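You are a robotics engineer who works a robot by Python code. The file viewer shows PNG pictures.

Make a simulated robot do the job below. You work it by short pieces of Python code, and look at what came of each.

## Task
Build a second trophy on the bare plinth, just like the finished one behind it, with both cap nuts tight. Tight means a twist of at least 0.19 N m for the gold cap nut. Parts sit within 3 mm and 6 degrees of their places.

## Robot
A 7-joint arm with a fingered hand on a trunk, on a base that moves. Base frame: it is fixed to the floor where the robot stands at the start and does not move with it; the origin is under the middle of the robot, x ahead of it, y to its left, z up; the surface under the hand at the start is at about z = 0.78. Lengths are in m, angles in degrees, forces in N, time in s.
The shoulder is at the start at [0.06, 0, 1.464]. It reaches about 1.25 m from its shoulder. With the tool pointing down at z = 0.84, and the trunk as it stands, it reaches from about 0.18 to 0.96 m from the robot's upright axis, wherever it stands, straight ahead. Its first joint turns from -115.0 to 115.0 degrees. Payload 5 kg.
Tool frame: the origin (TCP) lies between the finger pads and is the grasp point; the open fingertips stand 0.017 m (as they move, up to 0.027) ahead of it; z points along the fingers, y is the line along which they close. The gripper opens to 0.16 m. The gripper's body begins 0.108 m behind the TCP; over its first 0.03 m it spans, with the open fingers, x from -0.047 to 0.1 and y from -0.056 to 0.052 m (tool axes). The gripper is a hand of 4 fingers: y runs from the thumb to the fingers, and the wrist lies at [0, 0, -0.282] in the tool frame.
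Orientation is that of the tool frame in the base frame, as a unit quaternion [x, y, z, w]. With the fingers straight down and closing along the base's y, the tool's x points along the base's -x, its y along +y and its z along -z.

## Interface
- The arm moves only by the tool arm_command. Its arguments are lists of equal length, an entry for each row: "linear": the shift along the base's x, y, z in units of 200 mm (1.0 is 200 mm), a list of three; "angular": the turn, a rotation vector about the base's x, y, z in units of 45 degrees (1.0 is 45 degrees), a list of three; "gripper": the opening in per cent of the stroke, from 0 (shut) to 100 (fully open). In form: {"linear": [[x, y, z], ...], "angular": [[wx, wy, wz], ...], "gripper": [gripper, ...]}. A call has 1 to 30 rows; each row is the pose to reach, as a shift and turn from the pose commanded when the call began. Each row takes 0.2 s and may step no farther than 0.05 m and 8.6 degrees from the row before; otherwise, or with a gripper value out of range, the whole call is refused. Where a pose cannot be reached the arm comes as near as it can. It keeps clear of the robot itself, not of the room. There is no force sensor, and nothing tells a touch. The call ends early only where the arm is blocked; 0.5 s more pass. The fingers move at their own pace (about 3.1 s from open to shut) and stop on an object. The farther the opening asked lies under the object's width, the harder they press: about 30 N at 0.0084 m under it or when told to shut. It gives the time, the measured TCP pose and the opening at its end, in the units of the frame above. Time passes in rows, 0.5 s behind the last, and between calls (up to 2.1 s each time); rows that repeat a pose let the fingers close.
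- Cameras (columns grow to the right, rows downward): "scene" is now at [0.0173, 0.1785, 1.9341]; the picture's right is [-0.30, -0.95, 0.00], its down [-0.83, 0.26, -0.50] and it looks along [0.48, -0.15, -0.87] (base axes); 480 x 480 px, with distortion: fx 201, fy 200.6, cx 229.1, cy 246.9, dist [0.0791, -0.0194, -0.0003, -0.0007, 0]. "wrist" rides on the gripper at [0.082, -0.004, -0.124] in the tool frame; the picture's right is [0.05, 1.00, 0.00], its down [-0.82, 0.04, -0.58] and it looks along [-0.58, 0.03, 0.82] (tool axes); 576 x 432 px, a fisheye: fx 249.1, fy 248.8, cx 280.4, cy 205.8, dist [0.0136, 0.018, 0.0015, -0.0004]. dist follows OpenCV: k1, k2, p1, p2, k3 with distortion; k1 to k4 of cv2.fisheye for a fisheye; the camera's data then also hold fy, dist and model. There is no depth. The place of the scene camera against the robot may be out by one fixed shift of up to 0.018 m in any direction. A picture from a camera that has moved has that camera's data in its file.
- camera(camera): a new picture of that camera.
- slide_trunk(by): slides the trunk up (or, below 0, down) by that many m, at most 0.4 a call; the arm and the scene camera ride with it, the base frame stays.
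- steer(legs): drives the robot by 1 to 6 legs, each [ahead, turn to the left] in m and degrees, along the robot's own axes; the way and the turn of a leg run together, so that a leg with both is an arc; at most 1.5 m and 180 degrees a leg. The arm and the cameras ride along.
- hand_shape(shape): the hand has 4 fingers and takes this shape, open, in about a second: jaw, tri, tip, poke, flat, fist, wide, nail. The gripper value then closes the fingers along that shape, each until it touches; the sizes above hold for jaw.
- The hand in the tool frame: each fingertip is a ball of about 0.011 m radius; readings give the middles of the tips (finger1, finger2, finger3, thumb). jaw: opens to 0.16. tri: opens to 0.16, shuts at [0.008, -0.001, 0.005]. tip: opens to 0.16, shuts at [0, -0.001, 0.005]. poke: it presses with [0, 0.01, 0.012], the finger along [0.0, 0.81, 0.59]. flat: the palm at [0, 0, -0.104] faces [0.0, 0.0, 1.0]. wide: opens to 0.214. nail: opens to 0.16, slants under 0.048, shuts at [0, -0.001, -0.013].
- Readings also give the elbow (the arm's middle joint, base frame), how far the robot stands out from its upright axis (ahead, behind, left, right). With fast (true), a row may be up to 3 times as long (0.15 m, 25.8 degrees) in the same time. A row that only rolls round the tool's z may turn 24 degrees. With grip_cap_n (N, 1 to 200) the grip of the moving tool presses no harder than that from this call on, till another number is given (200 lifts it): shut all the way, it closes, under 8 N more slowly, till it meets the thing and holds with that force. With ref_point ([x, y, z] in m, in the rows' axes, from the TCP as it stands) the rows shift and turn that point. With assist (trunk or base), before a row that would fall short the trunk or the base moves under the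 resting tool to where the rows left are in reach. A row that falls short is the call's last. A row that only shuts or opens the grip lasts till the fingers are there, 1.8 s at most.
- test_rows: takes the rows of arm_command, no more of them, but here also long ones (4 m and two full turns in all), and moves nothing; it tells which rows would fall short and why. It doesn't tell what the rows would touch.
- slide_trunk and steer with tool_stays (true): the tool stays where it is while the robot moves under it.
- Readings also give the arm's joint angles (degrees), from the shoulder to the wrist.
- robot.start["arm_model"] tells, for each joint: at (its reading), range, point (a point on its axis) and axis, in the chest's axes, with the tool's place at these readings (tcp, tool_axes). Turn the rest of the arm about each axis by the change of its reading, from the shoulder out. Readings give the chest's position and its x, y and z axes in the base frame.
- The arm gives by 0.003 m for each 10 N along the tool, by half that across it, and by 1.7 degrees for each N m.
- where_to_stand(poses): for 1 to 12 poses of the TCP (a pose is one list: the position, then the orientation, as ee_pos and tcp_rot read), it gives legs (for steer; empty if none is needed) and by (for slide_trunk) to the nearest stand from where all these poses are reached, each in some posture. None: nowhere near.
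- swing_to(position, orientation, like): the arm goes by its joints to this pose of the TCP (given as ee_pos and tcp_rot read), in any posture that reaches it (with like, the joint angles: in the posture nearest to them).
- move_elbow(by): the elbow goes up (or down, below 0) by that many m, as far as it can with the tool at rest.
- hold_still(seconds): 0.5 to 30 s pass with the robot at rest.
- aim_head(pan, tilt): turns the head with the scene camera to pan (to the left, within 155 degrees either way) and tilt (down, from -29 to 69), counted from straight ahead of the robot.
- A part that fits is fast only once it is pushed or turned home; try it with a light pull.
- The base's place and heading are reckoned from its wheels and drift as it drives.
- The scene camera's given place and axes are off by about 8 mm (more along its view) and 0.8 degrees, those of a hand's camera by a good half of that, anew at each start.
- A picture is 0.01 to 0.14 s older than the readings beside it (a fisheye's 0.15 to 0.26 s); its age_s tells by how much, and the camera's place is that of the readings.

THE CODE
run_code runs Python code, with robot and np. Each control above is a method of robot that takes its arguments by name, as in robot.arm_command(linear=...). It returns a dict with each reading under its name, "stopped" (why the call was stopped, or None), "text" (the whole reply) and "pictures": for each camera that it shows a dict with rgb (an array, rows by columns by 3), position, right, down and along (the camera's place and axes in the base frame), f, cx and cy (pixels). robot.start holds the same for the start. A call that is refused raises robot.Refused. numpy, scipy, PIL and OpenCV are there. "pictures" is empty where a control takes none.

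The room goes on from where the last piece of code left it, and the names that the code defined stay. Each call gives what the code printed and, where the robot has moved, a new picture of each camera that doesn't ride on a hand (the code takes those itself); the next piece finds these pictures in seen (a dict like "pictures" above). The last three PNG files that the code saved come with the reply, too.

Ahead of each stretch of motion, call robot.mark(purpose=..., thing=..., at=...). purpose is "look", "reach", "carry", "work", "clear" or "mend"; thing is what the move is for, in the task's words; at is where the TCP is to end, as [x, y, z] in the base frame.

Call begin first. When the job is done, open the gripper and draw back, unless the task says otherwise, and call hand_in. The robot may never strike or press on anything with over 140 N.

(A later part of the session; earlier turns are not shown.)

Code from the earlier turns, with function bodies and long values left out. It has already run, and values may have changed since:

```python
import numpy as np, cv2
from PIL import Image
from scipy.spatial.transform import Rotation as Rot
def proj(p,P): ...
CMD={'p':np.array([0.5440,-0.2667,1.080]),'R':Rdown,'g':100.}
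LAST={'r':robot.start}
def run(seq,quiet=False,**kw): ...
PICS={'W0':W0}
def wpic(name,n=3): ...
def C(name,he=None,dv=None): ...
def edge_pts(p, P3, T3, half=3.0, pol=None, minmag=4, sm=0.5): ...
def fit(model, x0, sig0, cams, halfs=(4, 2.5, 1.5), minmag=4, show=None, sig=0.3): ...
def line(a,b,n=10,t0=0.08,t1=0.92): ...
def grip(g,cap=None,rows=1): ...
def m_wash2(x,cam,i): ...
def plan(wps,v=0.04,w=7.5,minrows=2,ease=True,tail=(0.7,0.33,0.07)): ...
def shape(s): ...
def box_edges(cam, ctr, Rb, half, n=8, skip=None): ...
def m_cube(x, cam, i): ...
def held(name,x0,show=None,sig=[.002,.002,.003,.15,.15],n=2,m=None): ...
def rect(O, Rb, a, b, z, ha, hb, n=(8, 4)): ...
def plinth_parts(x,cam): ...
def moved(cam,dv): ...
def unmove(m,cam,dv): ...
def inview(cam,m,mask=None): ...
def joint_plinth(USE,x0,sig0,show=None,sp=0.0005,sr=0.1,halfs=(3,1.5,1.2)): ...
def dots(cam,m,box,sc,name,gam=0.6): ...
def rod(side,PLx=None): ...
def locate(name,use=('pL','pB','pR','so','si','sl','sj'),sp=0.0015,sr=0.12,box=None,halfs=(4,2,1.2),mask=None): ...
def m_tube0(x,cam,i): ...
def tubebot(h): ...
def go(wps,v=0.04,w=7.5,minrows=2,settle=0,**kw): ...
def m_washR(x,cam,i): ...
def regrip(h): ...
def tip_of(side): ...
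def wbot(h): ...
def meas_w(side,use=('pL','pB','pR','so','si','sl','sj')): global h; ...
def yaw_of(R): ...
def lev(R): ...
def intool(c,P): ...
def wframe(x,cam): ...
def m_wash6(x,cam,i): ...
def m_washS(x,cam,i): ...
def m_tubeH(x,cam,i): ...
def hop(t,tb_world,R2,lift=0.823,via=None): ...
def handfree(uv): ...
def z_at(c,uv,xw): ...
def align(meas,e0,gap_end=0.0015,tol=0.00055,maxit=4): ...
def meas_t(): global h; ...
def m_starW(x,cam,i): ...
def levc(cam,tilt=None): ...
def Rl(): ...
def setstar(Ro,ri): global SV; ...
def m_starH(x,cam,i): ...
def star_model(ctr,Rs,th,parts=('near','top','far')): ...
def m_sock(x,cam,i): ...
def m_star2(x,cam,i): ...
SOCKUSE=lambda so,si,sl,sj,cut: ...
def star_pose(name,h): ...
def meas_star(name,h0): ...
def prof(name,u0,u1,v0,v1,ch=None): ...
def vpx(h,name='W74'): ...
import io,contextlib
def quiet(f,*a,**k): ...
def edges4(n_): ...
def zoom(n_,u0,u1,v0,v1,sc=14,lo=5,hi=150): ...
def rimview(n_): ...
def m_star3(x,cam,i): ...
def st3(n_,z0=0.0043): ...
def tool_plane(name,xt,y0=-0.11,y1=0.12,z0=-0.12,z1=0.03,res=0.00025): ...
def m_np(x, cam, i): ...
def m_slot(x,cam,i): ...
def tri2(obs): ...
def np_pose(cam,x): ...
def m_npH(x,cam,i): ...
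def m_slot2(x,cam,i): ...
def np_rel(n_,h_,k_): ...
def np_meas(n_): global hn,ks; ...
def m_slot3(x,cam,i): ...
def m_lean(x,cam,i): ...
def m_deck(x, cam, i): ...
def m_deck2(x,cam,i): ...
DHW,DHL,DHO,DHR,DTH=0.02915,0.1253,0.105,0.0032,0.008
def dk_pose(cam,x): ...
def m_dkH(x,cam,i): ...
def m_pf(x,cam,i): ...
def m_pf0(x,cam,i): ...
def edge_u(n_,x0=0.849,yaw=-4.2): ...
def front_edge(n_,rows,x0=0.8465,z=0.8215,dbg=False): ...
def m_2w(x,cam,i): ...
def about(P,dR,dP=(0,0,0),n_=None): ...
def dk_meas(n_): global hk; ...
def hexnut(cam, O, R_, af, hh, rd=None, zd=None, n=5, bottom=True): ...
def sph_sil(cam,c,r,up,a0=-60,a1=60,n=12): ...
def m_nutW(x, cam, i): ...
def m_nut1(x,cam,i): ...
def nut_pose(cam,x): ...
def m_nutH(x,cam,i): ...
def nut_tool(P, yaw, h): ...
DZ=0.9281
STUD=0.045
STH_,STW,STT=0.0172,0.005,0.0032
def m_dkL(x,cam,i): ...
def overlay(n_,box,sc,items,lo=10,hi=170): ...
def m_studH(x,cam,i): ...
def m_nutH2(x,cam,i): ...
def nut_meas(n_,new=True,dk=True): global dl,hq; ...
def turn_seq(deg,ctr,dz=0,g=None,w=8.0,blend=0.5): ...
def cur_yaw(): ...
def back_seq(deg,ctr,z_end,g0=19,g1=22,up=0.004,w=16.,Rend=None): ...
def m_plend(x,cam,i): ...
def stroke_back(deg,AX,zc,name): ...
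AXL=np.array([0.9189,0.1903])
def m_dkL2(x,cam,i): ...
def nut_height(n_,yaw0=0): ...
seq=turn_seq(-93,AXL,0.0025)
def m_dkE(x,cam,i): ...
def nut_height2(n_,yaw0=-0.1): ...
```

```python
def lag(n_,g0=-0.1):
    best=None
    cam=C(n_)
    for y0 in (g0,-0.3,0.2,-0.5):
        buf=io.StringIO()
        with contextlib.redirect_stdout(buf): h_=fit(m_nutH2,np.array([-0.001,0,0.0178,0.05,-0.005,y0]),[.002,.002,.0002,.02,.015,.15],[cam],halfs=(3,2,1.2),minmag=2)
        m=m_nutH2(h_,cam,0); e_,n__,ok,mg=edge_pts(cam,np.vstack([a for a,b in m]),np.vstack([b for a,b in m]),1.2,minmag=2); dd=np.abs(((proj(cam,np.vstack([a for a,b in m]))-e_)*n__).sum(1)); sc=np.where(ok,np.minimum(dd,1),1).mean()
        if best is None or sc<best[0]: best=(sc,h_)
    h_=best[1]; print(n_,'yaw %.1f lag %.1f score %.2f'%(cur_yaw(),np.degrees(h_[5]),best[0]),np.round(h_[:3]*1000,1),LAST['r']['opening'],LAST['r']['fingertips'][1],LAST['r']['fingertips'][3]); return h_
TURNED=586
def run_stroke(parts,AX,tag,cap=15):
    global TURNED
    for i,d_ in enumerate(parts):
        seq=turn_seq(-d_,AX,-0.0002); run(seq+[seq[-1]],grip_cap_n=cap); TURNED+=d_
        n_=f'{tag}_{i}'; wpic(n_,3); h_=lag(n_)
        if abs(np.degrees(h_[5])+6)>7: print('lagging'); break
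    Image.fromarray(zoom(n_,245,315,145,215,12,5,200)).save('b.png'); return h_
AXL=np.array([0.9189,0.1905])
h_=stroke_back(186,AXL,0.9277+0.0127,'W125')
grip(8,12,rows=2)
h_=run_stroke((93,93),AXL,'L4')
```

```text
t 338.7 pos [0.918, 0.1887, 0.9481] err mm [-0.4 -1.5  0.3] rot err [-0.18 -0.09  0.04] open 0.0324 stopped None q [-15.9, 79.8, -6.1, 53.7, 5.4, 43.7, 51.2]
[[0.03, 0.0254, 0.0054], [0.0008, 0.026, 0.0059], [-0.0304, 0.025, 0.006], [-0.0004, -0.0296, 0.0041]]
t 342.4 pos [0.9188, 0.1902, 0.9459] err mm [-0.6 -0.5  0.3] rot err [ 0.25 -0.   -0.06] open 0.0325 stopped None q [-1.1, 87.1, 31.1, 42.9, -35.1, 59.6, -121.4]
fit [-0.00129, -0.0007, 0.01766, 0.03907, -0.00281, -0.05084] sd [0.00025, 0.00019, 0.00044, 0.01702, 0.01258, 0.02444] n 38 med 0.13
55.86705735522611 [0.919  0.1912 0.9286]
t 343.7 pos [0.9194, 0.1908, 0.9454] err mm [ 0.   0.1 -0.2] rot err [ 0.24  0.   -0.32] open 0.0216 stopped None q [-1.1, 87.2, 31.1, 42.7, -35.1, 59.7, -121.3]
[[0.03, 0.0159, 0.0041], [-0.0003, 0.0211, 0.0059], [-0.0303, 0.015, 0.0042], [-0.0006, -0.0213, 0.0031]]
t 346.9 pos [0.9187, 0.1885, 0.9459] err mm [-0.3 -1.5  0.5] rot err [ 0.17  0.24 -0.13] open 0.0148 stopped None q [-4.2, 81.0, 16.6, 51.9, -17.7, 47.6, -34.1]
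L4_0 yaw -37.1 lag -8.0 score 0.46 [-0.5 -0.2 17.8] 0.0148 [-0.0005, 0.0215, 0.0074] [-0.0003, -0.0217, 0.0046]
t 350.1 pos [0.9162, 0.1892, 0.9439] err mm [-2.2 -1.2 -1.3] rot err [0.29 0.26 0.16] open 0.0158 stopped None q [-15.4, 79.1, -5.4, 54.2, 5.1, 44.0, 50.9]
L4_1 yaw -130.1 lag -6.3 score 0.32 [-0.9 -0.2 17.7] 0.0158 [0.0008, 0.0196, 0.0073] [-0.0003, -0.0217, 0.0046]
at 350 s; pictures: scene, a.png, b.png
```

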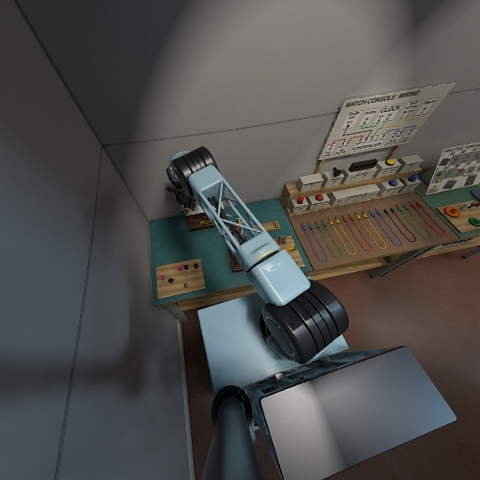

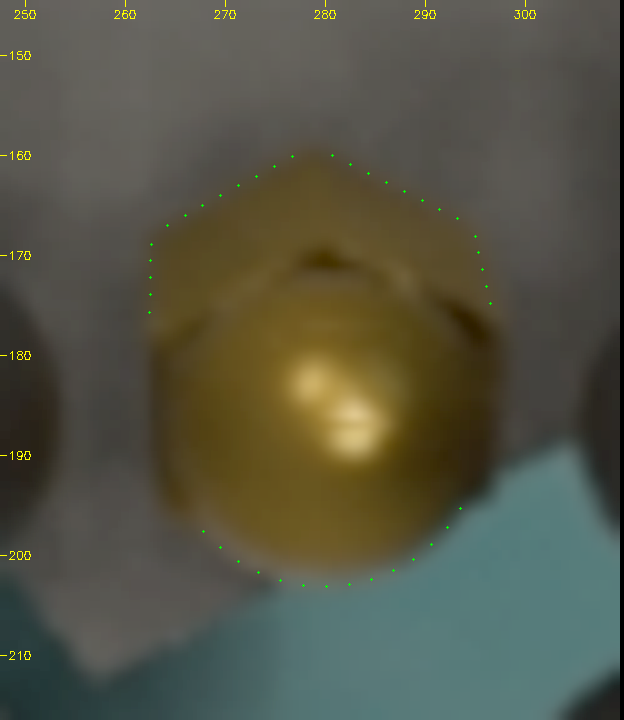

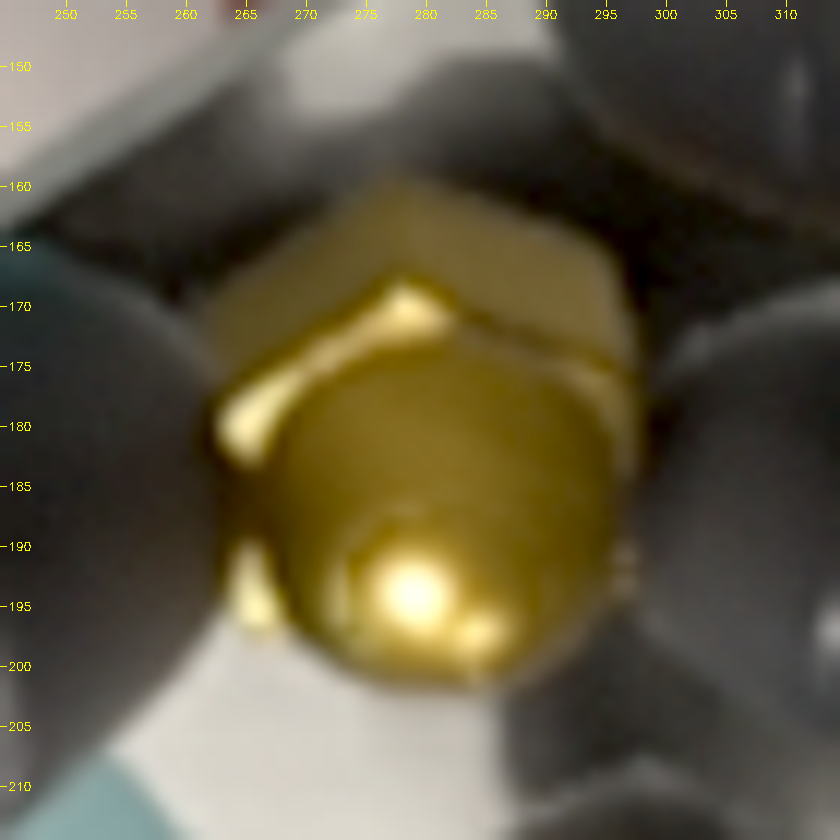

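```python
for n_ in ('W117','W121','W124','L4_1'): nut_height2(n_)
for n_ in ('W115','W119','W122','W125'): nut_height(n_,-0.05)
Image.fromarray(np.hstack([zoom(n_,215,335,100,215,5,5,200) for n_ in ('W121','L4_1')])).save('a.png')
```

```text
W117 deck [ 0.9174  0.1891 -5.6249] height over deck 1.25 side [-0.04  0.02] nut yaw -8.5 tcp [0.9172 0.1896 0.9469]
W121 deck [ 0.9179  0.1886 -4.0821] height over deck 0.62 side [-0.03  0.02] nut yaw -6.7 tcp [0.9172 0.1893 0.9454]
W124 deck [ 0.9169  0.1889 -4.2471] height over deck 0.40 side [ 0.35 -0.2 ] nut yaw -6.1 tcp [0.9174 0.1902 0.9475]
L4_1 deck [ 0.9171  0.1892 -4.9961] height over deck -0.33 side [ 0.23 -0.14] nut yaw -6.2 tcp [0.917  0.1898 0.9451]
W115 deck [ 0.9183  0.1908 -4.1385] height over deck 3.92 side [-0.53 -0.  ] nut yaw -4.6
W119 deck [ 0.9191  0.1894 -4.104 ] height over deck 3.64 side [-0.47  0.18] nut yaw -1.9
W122 deck [ 0.9192  0.1907 -3.9884] height over deck 2.69 side [-0.29  0.12] nut yaw -2.6
W125 deck [ 0.9184  0.1902 -2.9346] height over deck 3.68 side [-0.14  0.06] nut yaw -3.0
at 350 s; pictures: c.png, a.png
```

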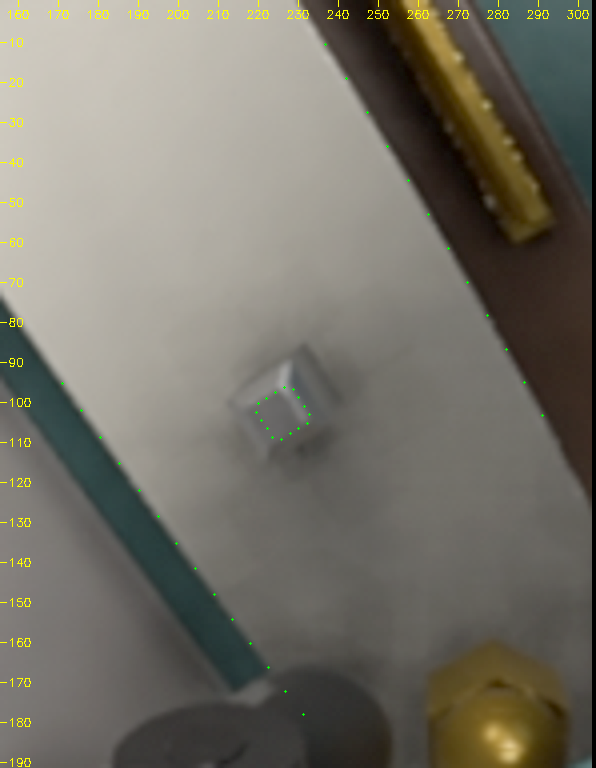

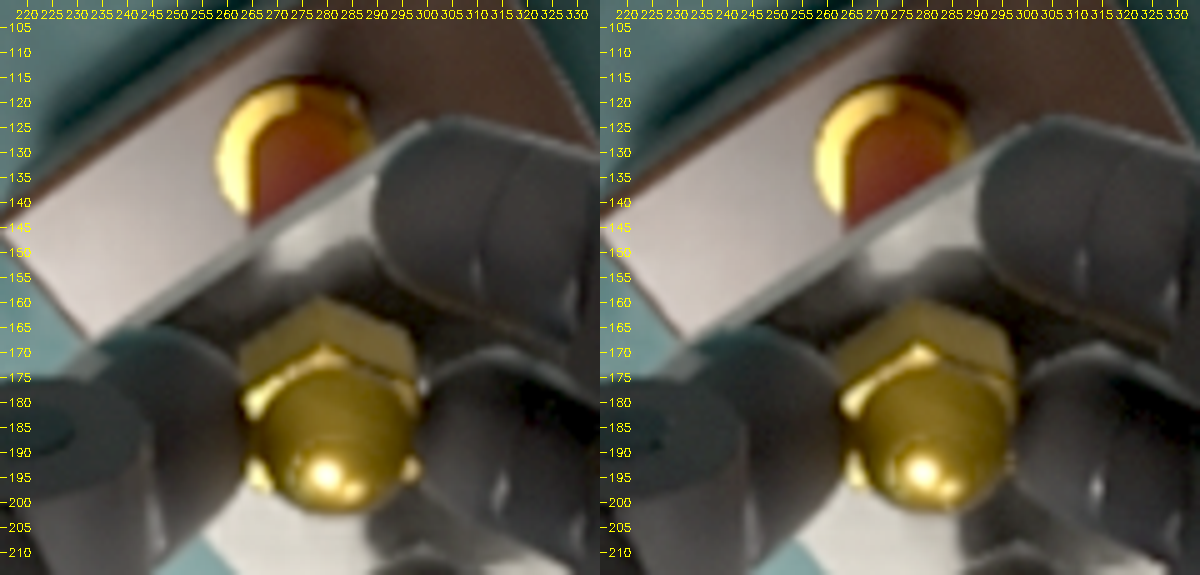

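```python
h_=stroke_back(186,AXL,0.9275+0.0127,'W126')
grip(8,12,rows=2)
h_=run_stroke((93,93),AXL,'L5')
print(TURNED)
```

```text
t 351.5 pos [0.9192, 0.1909, 0.9453] err mm [0.8 0.5 0.1] rot err [0.18 0.21 0.16] open 0.0312 stopped None q [-15.4, 79.2, -5.4, 54.0, 5.1, 44.1, 50.8]
[[0.0298, 0.0255, 0.0058], [-0.0001, 0.0267, 0.0059], [-0.0296, 0.0248, 0.0061], [-0.0006, -0.0284, 0.004]]
t 355.2 pos [0.9202, 0.1892, 0.946] err mm [ 0.8 -1.5  0.6] rot err [-0.05  0.09  0.05] open 0.0317 stopped None q [-1.3, 86.8, 30.5, 42.9, -34.5, 59.9, -121.7]
fit [-0.00181, -0.00072, 0.01775, 0.04499, -0.00458, -0.08475] sd [0.00025, 0.00019, 0.00045, 0.01871, 0.01324, 0.02411] n 38 med 0.12
55.86705735522614 [0.9197 0.1909 0.9286]
t 356.5 pos [0.9195, 0.1887, 0.9445] err mm [ 0.1 -2.  -0.9] rot err [ 0.04  0.15 -0.05] open 0.0197 stopped None q [-1.3, 86.9, 30.5, 42.7, -34.5, 59.9, -121.7]
[[0.0299, 0.0158, 0.0048], [-0.0007, 0.0205, 0.0065], [-0.0296, 0.015, 0.0056], [-0.0003, -0.0202, 0.0025]]
t 360.0 pos [0.9183, 0.1891, 0.9445] err mm [-0.7 -0.9 -0.7] rot err [-0.12  0.09 -0.13] open 0.0166 stopped None q [-4.4, 80.6, 16.0, 52.4, -17.2, 47.2, -34.1]
L5_0 yaw -37.1 lag -8.4 score 0.41 [-0.9  0.2 17.8] 0.0166 [-0.0001, 0.0205, 0.0072] [0.0002, -0.0204, 0.0044]
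t 363.2 pos [0.9172, 0.1896, 0.9453] err mm [-1.2 -0.8  0.3] rot err [-0.07  0.21  0.15] open 0.0159 stopped None q [-15.3, 79.6, -4.9, 53.6, 4.0, 44.2, 51.7]
L5_1 yaw -130.1 lag -7.9 score 0.36 [-0.9  0.6 17.7] 0.0159 [-0.0001, 0.0205, 0.0072] [0.0002, -0.0204, 0.0044]
958
at 363 s; pictures: scene, a.png, b.png
```

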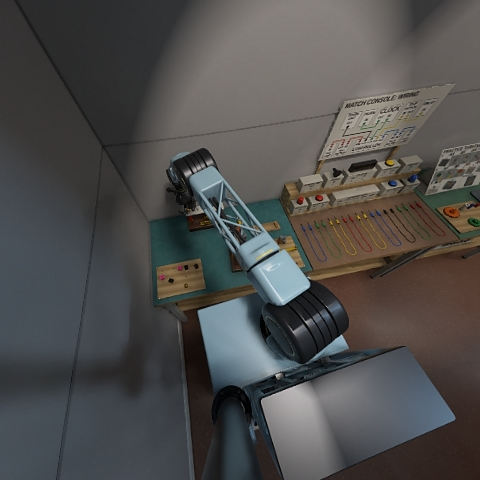

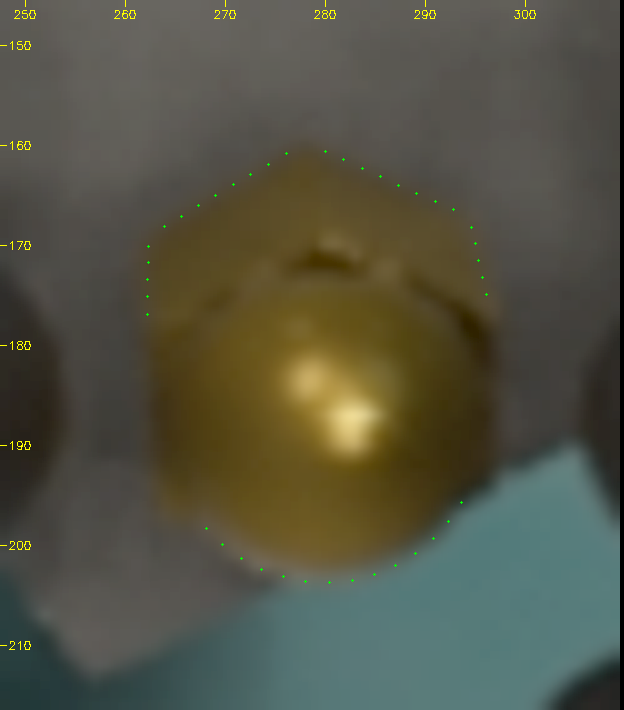

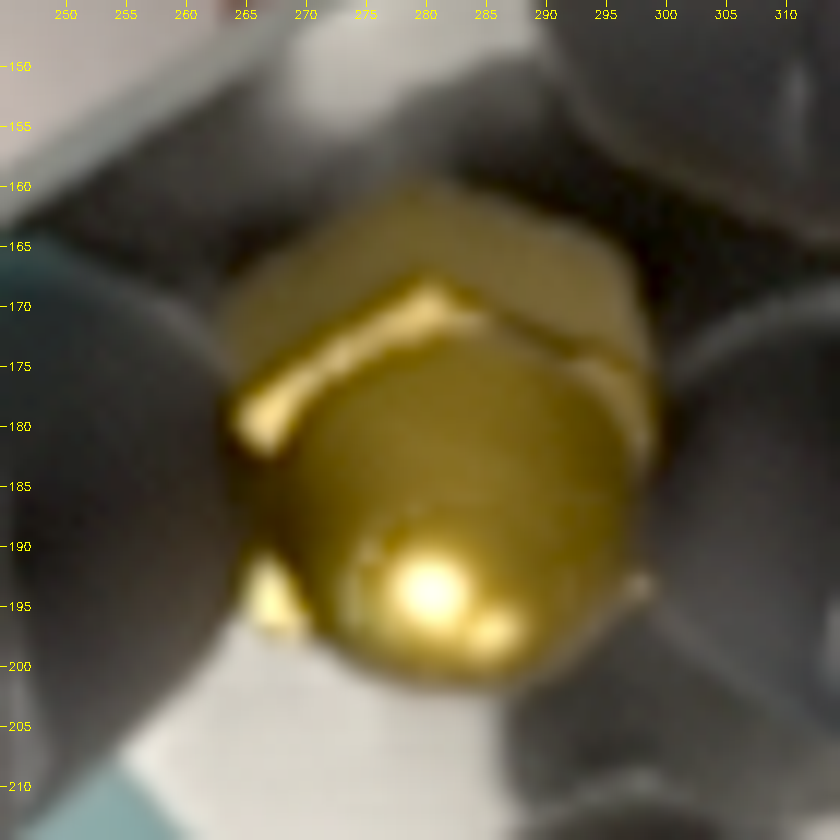

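```python
nut_height2('L5_1')
h_=stroke_back(188,AXL,0.9273+0.0127,'W127')
grip(8,12,rows=2)
h_=run_stroke((94,94),AXL,'L6')
print(TURNED)
```

```text
L5_1 deck [ 0.9174  0.1893 -5.4494] height over deck 0.50 side [ 0.91 -0.52] nut yaw -6.2 tcp [0.9172 0.1899 0.9454]
t 364.6 pos [0.9191, 0.1906, 0.9448] err mm [ 0.7  0.2 -0.2] rot err [-0.02  0.11  0.05] open 0.0337 stopped None q [-15.3, 79.7, -4.9, 53.5, 4.0, 44.1, 51.8]
[[0.0301, 0.0243, 0.0064], [0.0, 0.0263, 0.0057], [-0.0307, 0.0248, 0.006], [-0.0003, -0.0294, 0.0032]]
t 368.3 pos [0.9187, 0.1914, 0.9451] err mm [-0.7  0.7 -0.1] rot err [ 0.1   0.13 -0.01] open 0.0303 stopped None q [-0.8, 87.0, 32.3, 42.8, -36.5, 60.5, -123.1]
fit [-0.00094, -0.00038, 0.01782, 0.03648, -0.006, -0.02239] sd [0.00025, 0.0002, 0.00044, 0.01732, 0.01243, 0.02385] n 39 med 0.16
57.86705735522614 [0.9189 0.192  0.9271]
t 369.6 pos [0.919, 0.1895, 0.9447] err mm [-0.4 -1.2 -0.5] rot err [ 0.1   0.13 -0.01] open 0.0185 stopped None q [-0.8, 87.1, 32.3, 42.6, -36.4, 60.6, -123.0]
[[0.0301, 0.0141, 0.0052], [-0.0003, 0.0212, 0.0076], [-0.0292, 0.0149, 0.0049], [-0.0005, -0.0204, 0.0031]]
t 373.1 pos [0.9204, 0.1876, 0.9454] err mm [ 1.3 -2.4  0.4] rot err [-0.17  0.3   0.21] open 0.0158 stopped None q [-4.4, 80.9, 16.3, 51.8, -17.6, 47.8, -35.2]
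L6_0 yaw -36.1 lag -5.3 score 0.43 [-0.2 -0.  17.8] 0.0158 [-0.0003, 0.0212, 0.0076] [-0.0005, -0.0205, 0.0041]
t 376.3 pos [0.9171, 0.1902, 0.9443] err mm [-1.3 -0.2 -0.5] rot err [0.04 0.52 0.04] open 0.0148 stopped None q [-15.1, 79.4, -4.4, 53.8, 3.5, 44.4, 52.1]
L6_1 yaw -130.1 lag -6.7 score 0.31 [-0.3  0.5 17.8] 0.0148 [-0.0003, 0.0212, 0.0076] [-0.0005, -0.0205, 0.0041]
1146
at 376 s; pictures: scene, c.png, a.png, b.png
```

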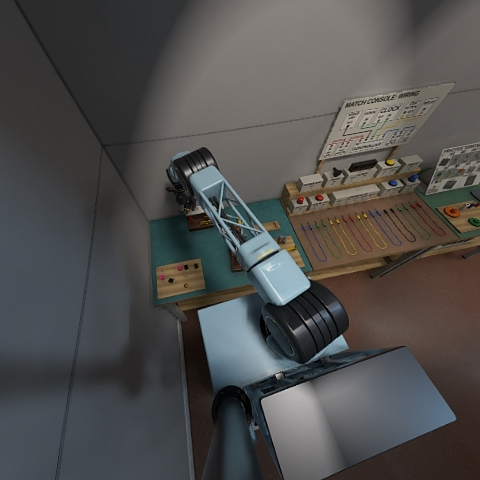

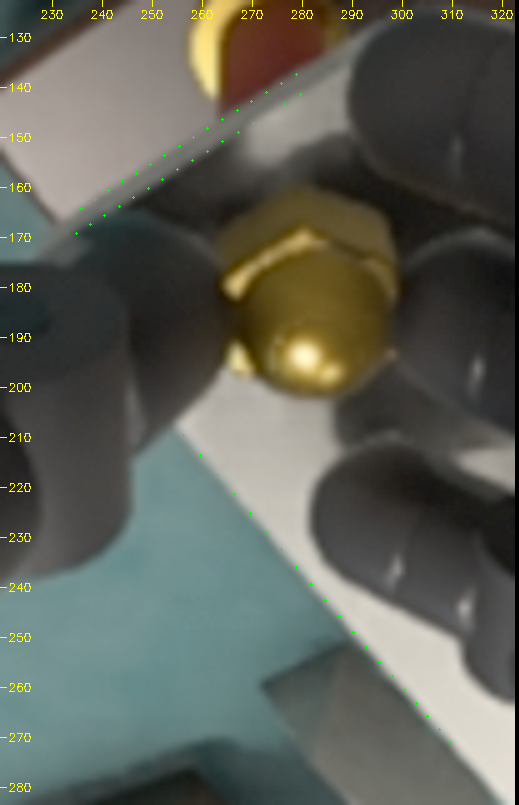

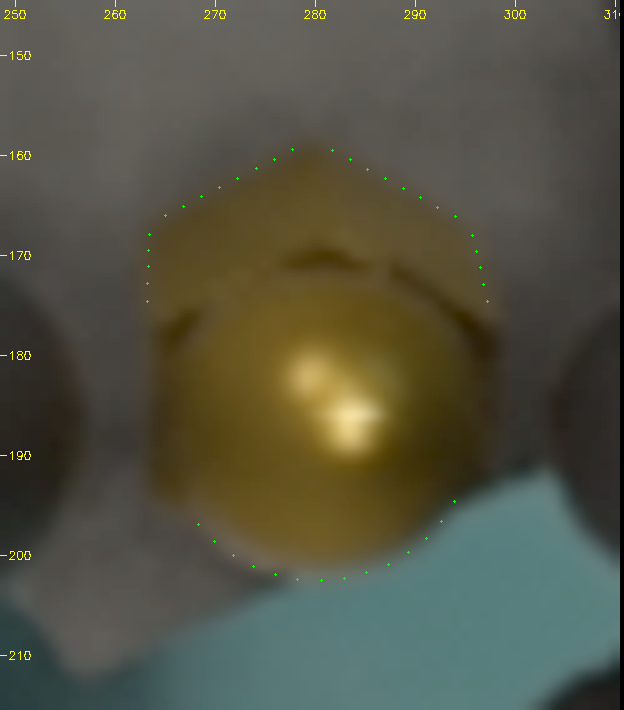

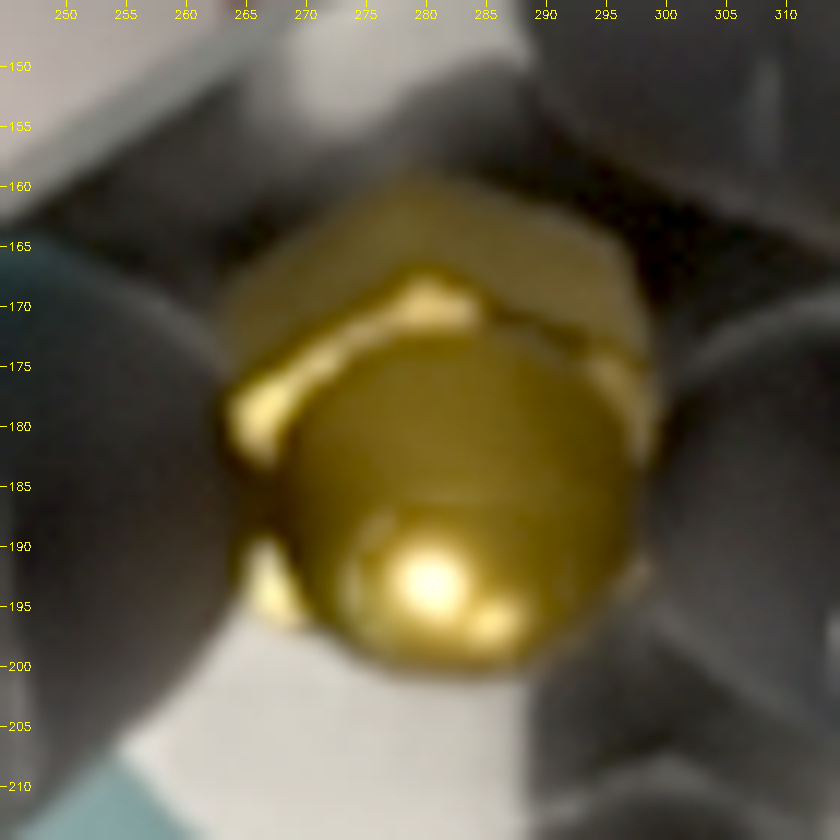

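```python
wpic('W128',6); z0=C('W128')['ttool']
go([(CMD['p']+[0,0,0.0035],None)],v=0.002,settle=1)
wpic('W129',6); print(z0,C('W129')['ttool'])
for n_ in ('W128','W129'): nut_height2(n_); lag(n_)
Image.fromarray(np.hstack([zoom(n_,235,315,110,215,8,5,200) for n_ in ('W128','W129')])).save('a.png')
```

```text
t 377.2 pos [0.9177, 0.1914, 0.9468] err mm [-0.7  1.  -1.5] rot err [0.03 0.26 0.05] open 0.0147 stopped None q [-15.1, 79.2, -4.4, 53.8, 3.5, 44.4, 52.0]
[0.9174 0.19   0.9446] [0.9178 0.1907 0.947 ]
W128 deck [ 0.9181  0.19   -4.6042] height over deck -0.12 side [ 0.8  -0.47] nut yaw -7.8 tcp [0.9174 0.19   0.9446]
W128 yaw -130.1 lag -7.8 score 0.34 [-0.3  0.5 17.8] 0.0147 [0.0002, 0.0203, 0.0054] [-0.0005, -0.0205, 0.0041]
W129 deck [ 0.9177  0.1904 -4.0669] height over deck 0.30 side [ 0.57 -0.34] nut yaw -8.6 tcp [0.9178 0.1907 0.947 ]
W129 yaw -130.1 lag -8.3 score 0.32 [-0.1 -0.3 17.8] 0.0147 [0.0002, 0.0203, 0.0054] [-0.0005, -0.0205, 0.0041]
at 377 s; pictures: scene, c.png, a.png
```

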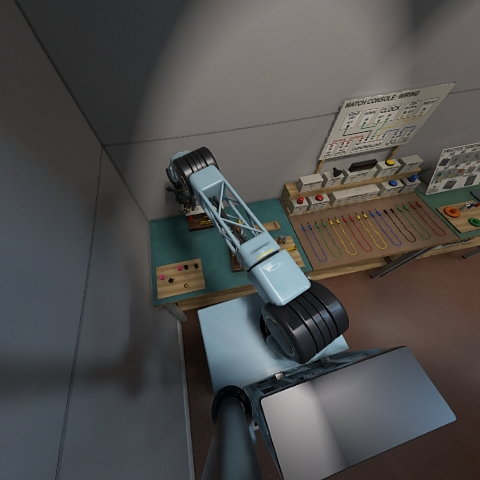

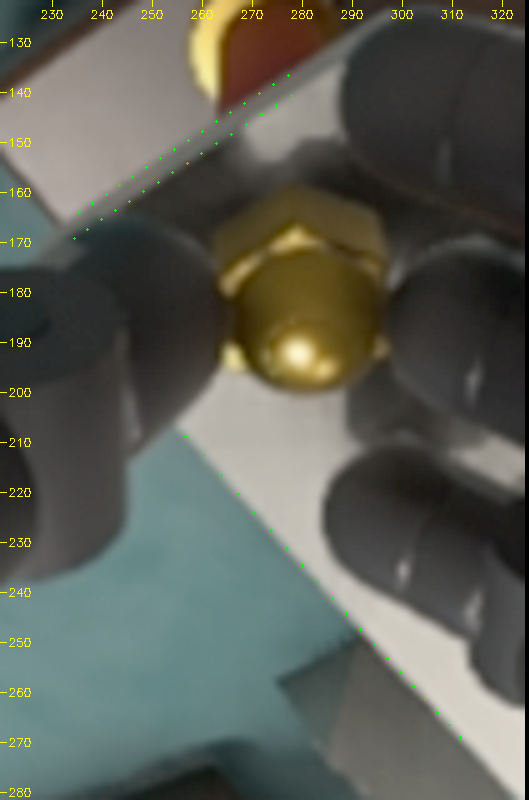

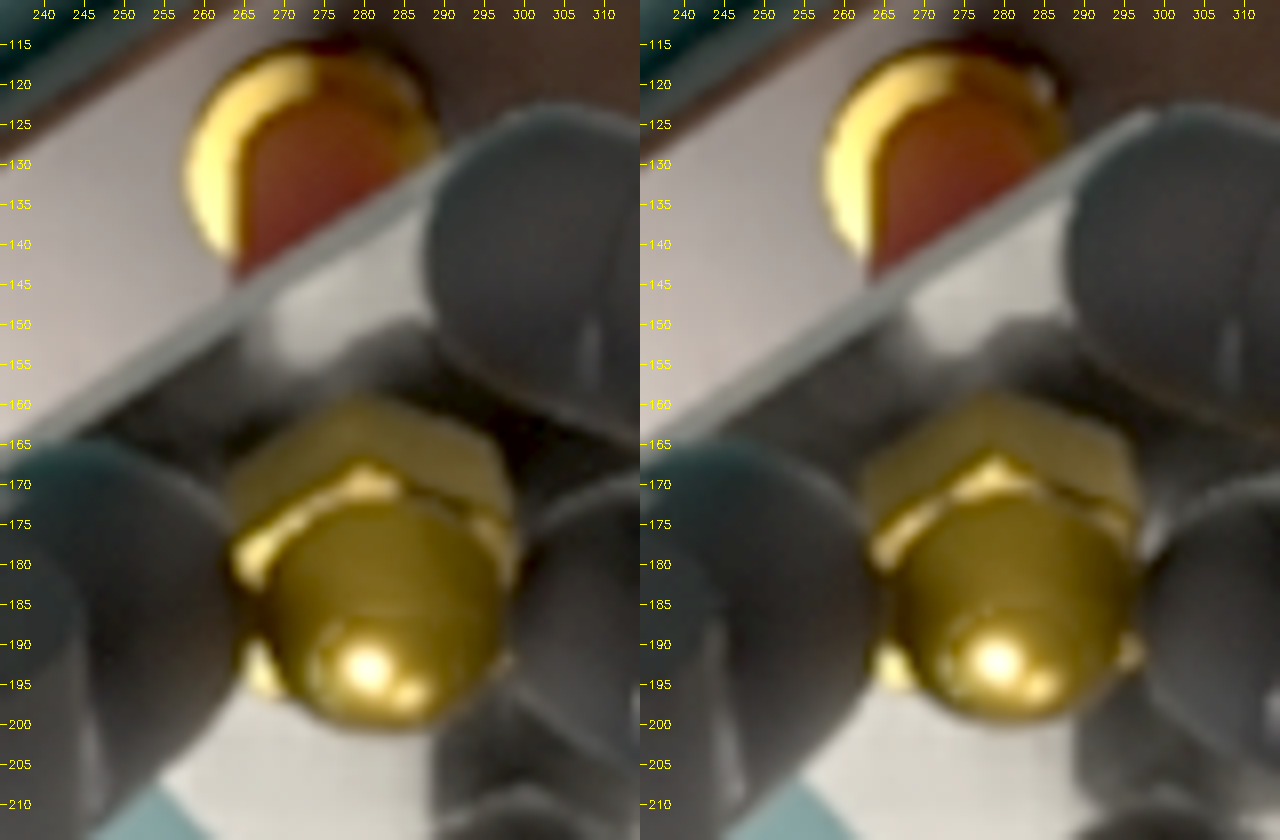

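```python
def m_dkF(x,cam,i):
    O=np.array([x[0],x[1],DZ]); Rb=Rot.from_euler('z',x[2],degrees=True); V=lambda a,b,z=0:O+Rb.apply([a,b-DHO,z]); hw=DHW
    return [line(V(hw,0.02),V(hw,0.085),12,.05,.95),line(V(-hw,0.02),V(-hw,0.07),12,.05,.95),line(V(hw,DHL),V(-hw,DHL),8,.03,.25),line(V(hw,DHL),V(-hw,DHL),5,.62,.72)]
def nut_height3(n_):
    cam=C(n_)
    d_=quiet(fit,m_dkF,[0.9185,0.1905,-3.7],[.003,.003,3],[cam],halfs=(5,3,1.5,1.2),minmag=1.5,show='c.png')
    h_=quiet(fit,m_nutH2,np.array([-0.0015,0,0.0178,0.045,-0.005,-0.05]),[.003,.003,.0001,.003,.003,.15],[cam],halfs=(4,2,1.2),minmag=2)
    O,R_=nut_pose(cam,h_); d=O-cam['position']; ax=np.array([d_[0],d_[1]]); t=((ax-cam['position'][:2])@d[:2])/(d[:2]@d[:2]); P=cam['position']+t*d
    print(n_,'deck',np.round(d_[:3],4),'height over deck %.2f'%((P[2]-DZ)*1000),'side',np.round((P[:2]-ax)*1000,2),'nut yaw',np.round(np.degrees(h_[5]),1))
for n_ in ('W118','W122','W125','W126','W127'): nut_height3(n_)
Image.fromarray(np.hstack([zoom(n_,248,310,150,220,4,5,200) for n_ in ('W118','W122','W125','W126','W127')])).save('a.png')
```

```text
W118 deck [ 0.9179  0.1886 -3.1486] height over deck 4.93 side [ 0.09 -0.04] nut yaw -3.0
W122 deck [ 0.9191  0.1896 -3.9051] height over deck 3.73 side [-0.32  0.13] nut yaw -2.9
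W125 deck [ 0.9185  0.1901 -3.1322] height over deck 2.70 side [ 0.03 -0.01] nut yaw -3.0
W126 deck [ 0.9194  0.1902 -3.2046] height over deck 1.89 side [ 0.01 -0.01] nut yaw -5.0
W127 deck [ 0.918   0.1912 -3.5208] height over deck 1.02 side [ 0.5 -0.2] nut yaw -1.2
at 377 s; pictures: c.png, a.png
```

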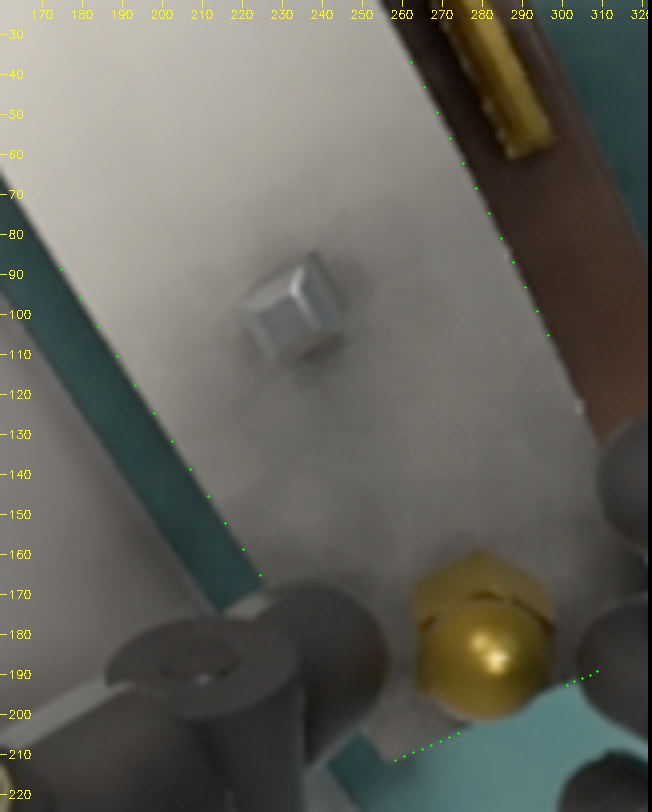

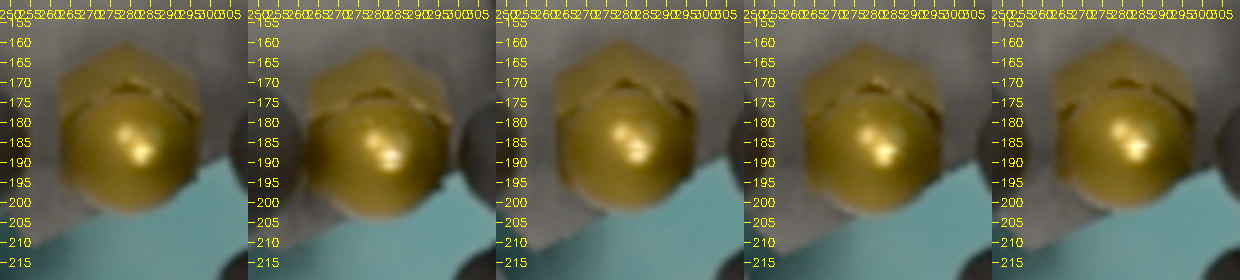

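```python
h_=stroke_back(187,AXL,0.9272+0.0127,'W130'); nut_height3('W130')
grip(8,12,rows=2)
h_=run_stroke((47,47,47,46),AXL,'L7')
print(TURNED)
```

```text
t 378.9 pos [0.919, 0.19, 0.9479] err mm [ 0.6 -0.4 -0.4] rot err [-0.02  0.11  0.05] open 0.0307 stopped None q [-15.0, 79.2, -4.4, 53.7, 3.4, 44.4, 52.0]
[[0.0299, 0.0251, 0.0056], [0.0002, 0.0262, 0.0069], [-0.0303, 0.0251, 0.0063], [-0.0004, -0.0284, 0.0036]]
t 382.6 pos [0.9181, 0.1904, 0.9468] err mm [-1.3 -0.3  1.7] rot err [ 0.02 -0.02 -0.19] open 0.0311 stopped None q [-1.0, 86.9, 31.3, 43.2, -35.4, 59.8, -122.1]
fit [-0.00103, -0.00061, 0.01796, 0.04101, -0.00948, -0.04632] sd [0.00024, 0.00019, 0.00044, 0.01809, 0.01254, 0.02421] n 36 med 0.14
56.86705735522614 [0.9183 0.191  0.9284]
W130 deck [ 0.9178  0.1914 -3.5558] height over deck 0.06 side [ 0.53 -0.23] nut yaw -2.6
t 384.0 pos [0.9182, 0.1898, 0.946] err mm [-1.2 -0.9  0.9] rot err [0.08 0.14 0.12] open 0.0192 stopped None q [-1.0, 87.0, 31.3, 42.9, -35.5, 59.9, -122.5]
[[0.03, 0.0148, 0.0035], [0.0, 0.0207, 0.0071], [-0.0295, 0.0149, 0.004], [-0.0001, -0.0206, 0.0034]]
t 385.8 pos [0.9195, 0.1891, 0.9457] err mm [ 0.1 -1.2  0.8] rot err [ 0.19 -0.1  -0.04] open 0.0162 stopped None q [-1.3, 83.8, 25.5, 47.6, -27.5, 54.0, -78.0]
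L7_0 yaw 9.9 lag -6.0 score 0.27 [-0.6  0.1 17.8] 0.0162 [0.0, 0.0207, 0.0071] [-0.0005, -0.0202, 0.0037]
t 387.7 pos [0.9175, 0.1888, 0.9462] err mm [-1.5 -1.2  1.5] rot err [-0.15  0.35 -0.23] open 0.016 stopped None q [-4.4, 80.7, 16.3, 52.0, -17.5, 48.0, -33.9]
L7_1 yaw -37.1 lag -8.2 score 0.44 [-0.4  0.1 17.8] 0.016 [0.0, 0.0207, 0.0071] [-0.0005, -0.0202, 0.0037]
t 389.7 pos [0.9179, 0.189, 0.9453] err mm [-0.7 -1.1  0.8] rot err [-0.16 -0.03 -0.07] open 0.016 stopped None q [-9.8, 78.4, 5.2, 55.3, -6.3, 43.1, 9.5]
L7_2 yaw -84.1 lag -7.1 score 0.24 [-0.5  0.  17.8] 0.016 [0.0, 0.0207, 0.0071] [-0.0005, -0.0202, 0.0037]
t 391.6 pos [0.9175, 0.1906, 0.9451] err mm [-0.9  0.2  0.8] rot err [0.03 0.26 0.05] open 0.0162 stopped None q [-15.7, 78.8, -5.7, 54.3, 5.2, 44.3, 51.1]
L7_3 yaw -130.1 lag -5.6 score 0.34 [-0.3  0.2 17.8] 0.0162 [0.0, 0.0207, 0.0071] [-0.0005, -0.0202, 0.0037]
1333
at 392 s; pictures: scene, a.png, c.png, b.png
```

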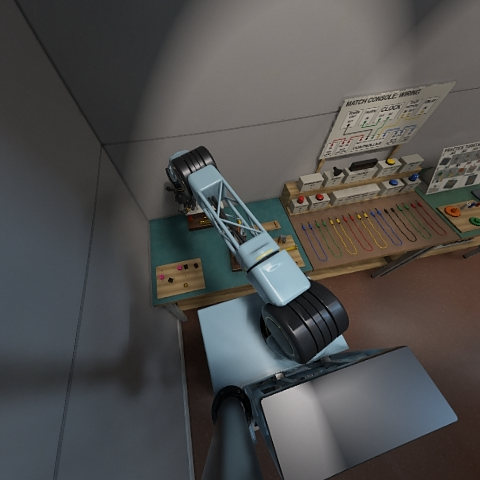

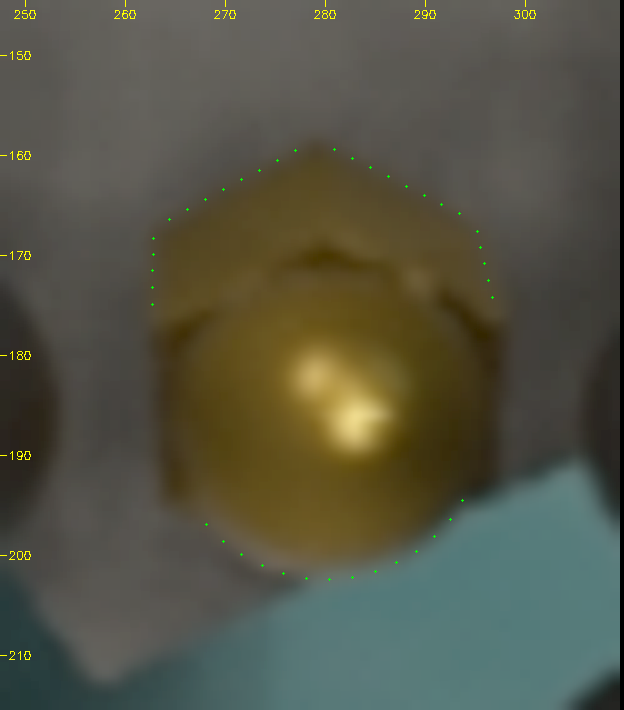

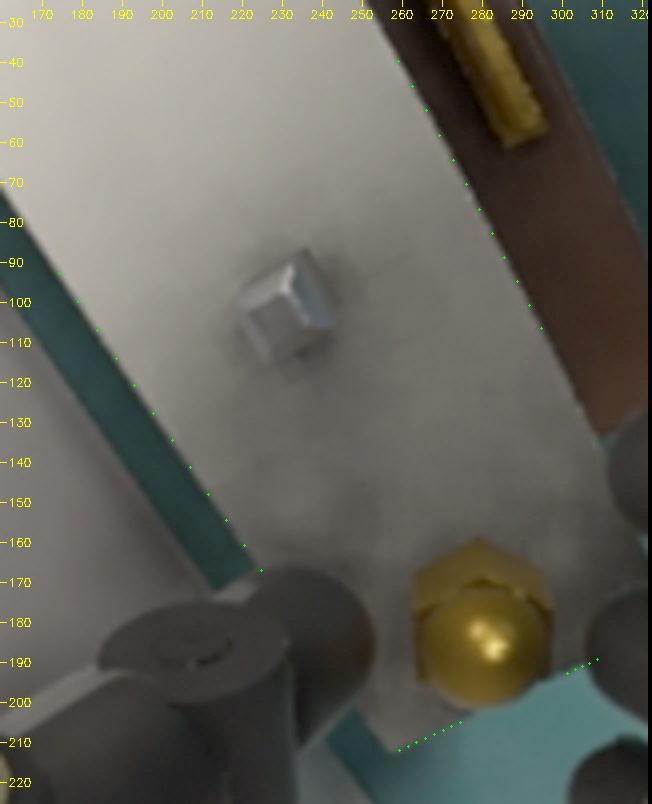

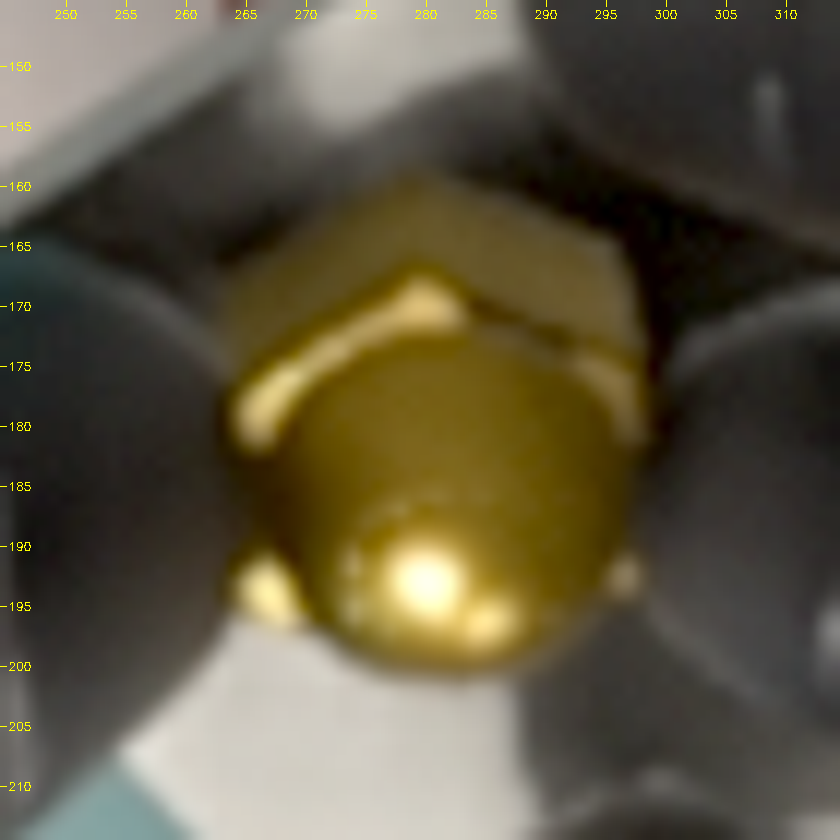

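```python
nut_height2('L7_3')
h_=stroke_back(186,AXL,0.9275+0.0127,'W131'); nut_height3('W131')
grip(8,12,rows=2)
h_=run_stroke((93,93),AXL,'L8'); nut_height2('L8_1') if 'L8_1' in PICS else None
print(TURNED)
```

```text
L7_3 deck [ 0.9176  0.1898 -4.4419] height over deck -0.55 side [ 0.64 -0.37] nut yaw -6.1 tcp [0.9172 0.1899 0.9446]
t 393.3 pos [0.918, 0.1899, 0.9447] err mm [-0.4 -0.5  0.4] rot err [-0.02  0.11  0.15] open 0.0334 stopped None q [-15.7, 78.9, -5.8, 54.2, 5.2, 44.3, 51.0]
[[0.0297, 0.025, 0.006], [0.0006, 0.026, 0.0056], [-0.0295, 0.0251, 0.0061], [0.0, -0.0309, 0.0045]]
t 397.0 pos [0.9196, 0.1899, 0.9463] err mm [ 0.2 -0.8  0.9] rot err [ 0.09  0.05 -0.21] open 0.0313 stopped None q [-0.7, 86.8, 32.3, 42.9, -36.2, 60.5, -121.1]
fit [-8e-05, -6e-05, 0.01799, 0.03936, -0.00938, -0.05387] sd [0.00024, 0.00018, 0.00044, 0.01898, 0.01255, 0.0242] n 36 med 0.10
55.867057355226166 [0.9186 0.1909 0.9278]
W131 deck [ 0.9182  0.191  -3.2305] height over deck -0.12 side [ 0.41 -0.18] nut yaw -3.1
t 398.3 pos [0.9205, 0.1895, 0.9466] err mm [ 1.1 -1.2  1.2] rot err [ 0.09  0.05 -0.31] open 0.0176 stopped None q [-0.7, 86.9, 32.3, 42.8, -36.2, 60.5, -121.0]
[[0.0301, 0.0164, 0.005], [0.0, 0.0221, 0.0075], [-0.03, 0.016, 0.0051], [0.001, -0.0192, 0.0037]]
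t 401.5 pos [0.9189, 0.186, 0.9467] err mm [-0.1 -4.   1.5] rot err [-0.26  0.38 -0.13] open 0.0162 stopped None q [-4.4, 80.7, 16.2, 51.8, -17.5, 48.0, -34.1]
L8_0 yaw -37.1 lag -9.1 score 0.45 [ 0.7  0.5 17.8] 0.0162 [-0.0011, 0.021, 0.0075] [0.001, -0.0192, 0.0037]
t 404.6 pos [0.9177, 0.1909, 0.9445] err mm [-0.7  0.5 -0.5] rot err [0.03 0.26 0.15] open 0.0162 stopped None q [-15.1, 78.5, -4.5, 54.5, 3.6, 44.4, 51.8]
L8_1 yaw -130.1 lag -10.6 score 0.32 [ 0.1  0.4 17.8] 0.0162 [-0.0011, 0.021, 0.0075] [0.001, -0.0192, 0.0037]
L8_1 deck [ 0.9182  0.1903 -5.9362] height over deck -0.83 side [ 0.56 -0.32] nut yaw -10.1 tcp [0.9174 0.1904 0.9449]
1519
at 405 s; pictures: scene, a.png, b.png, c.png
```

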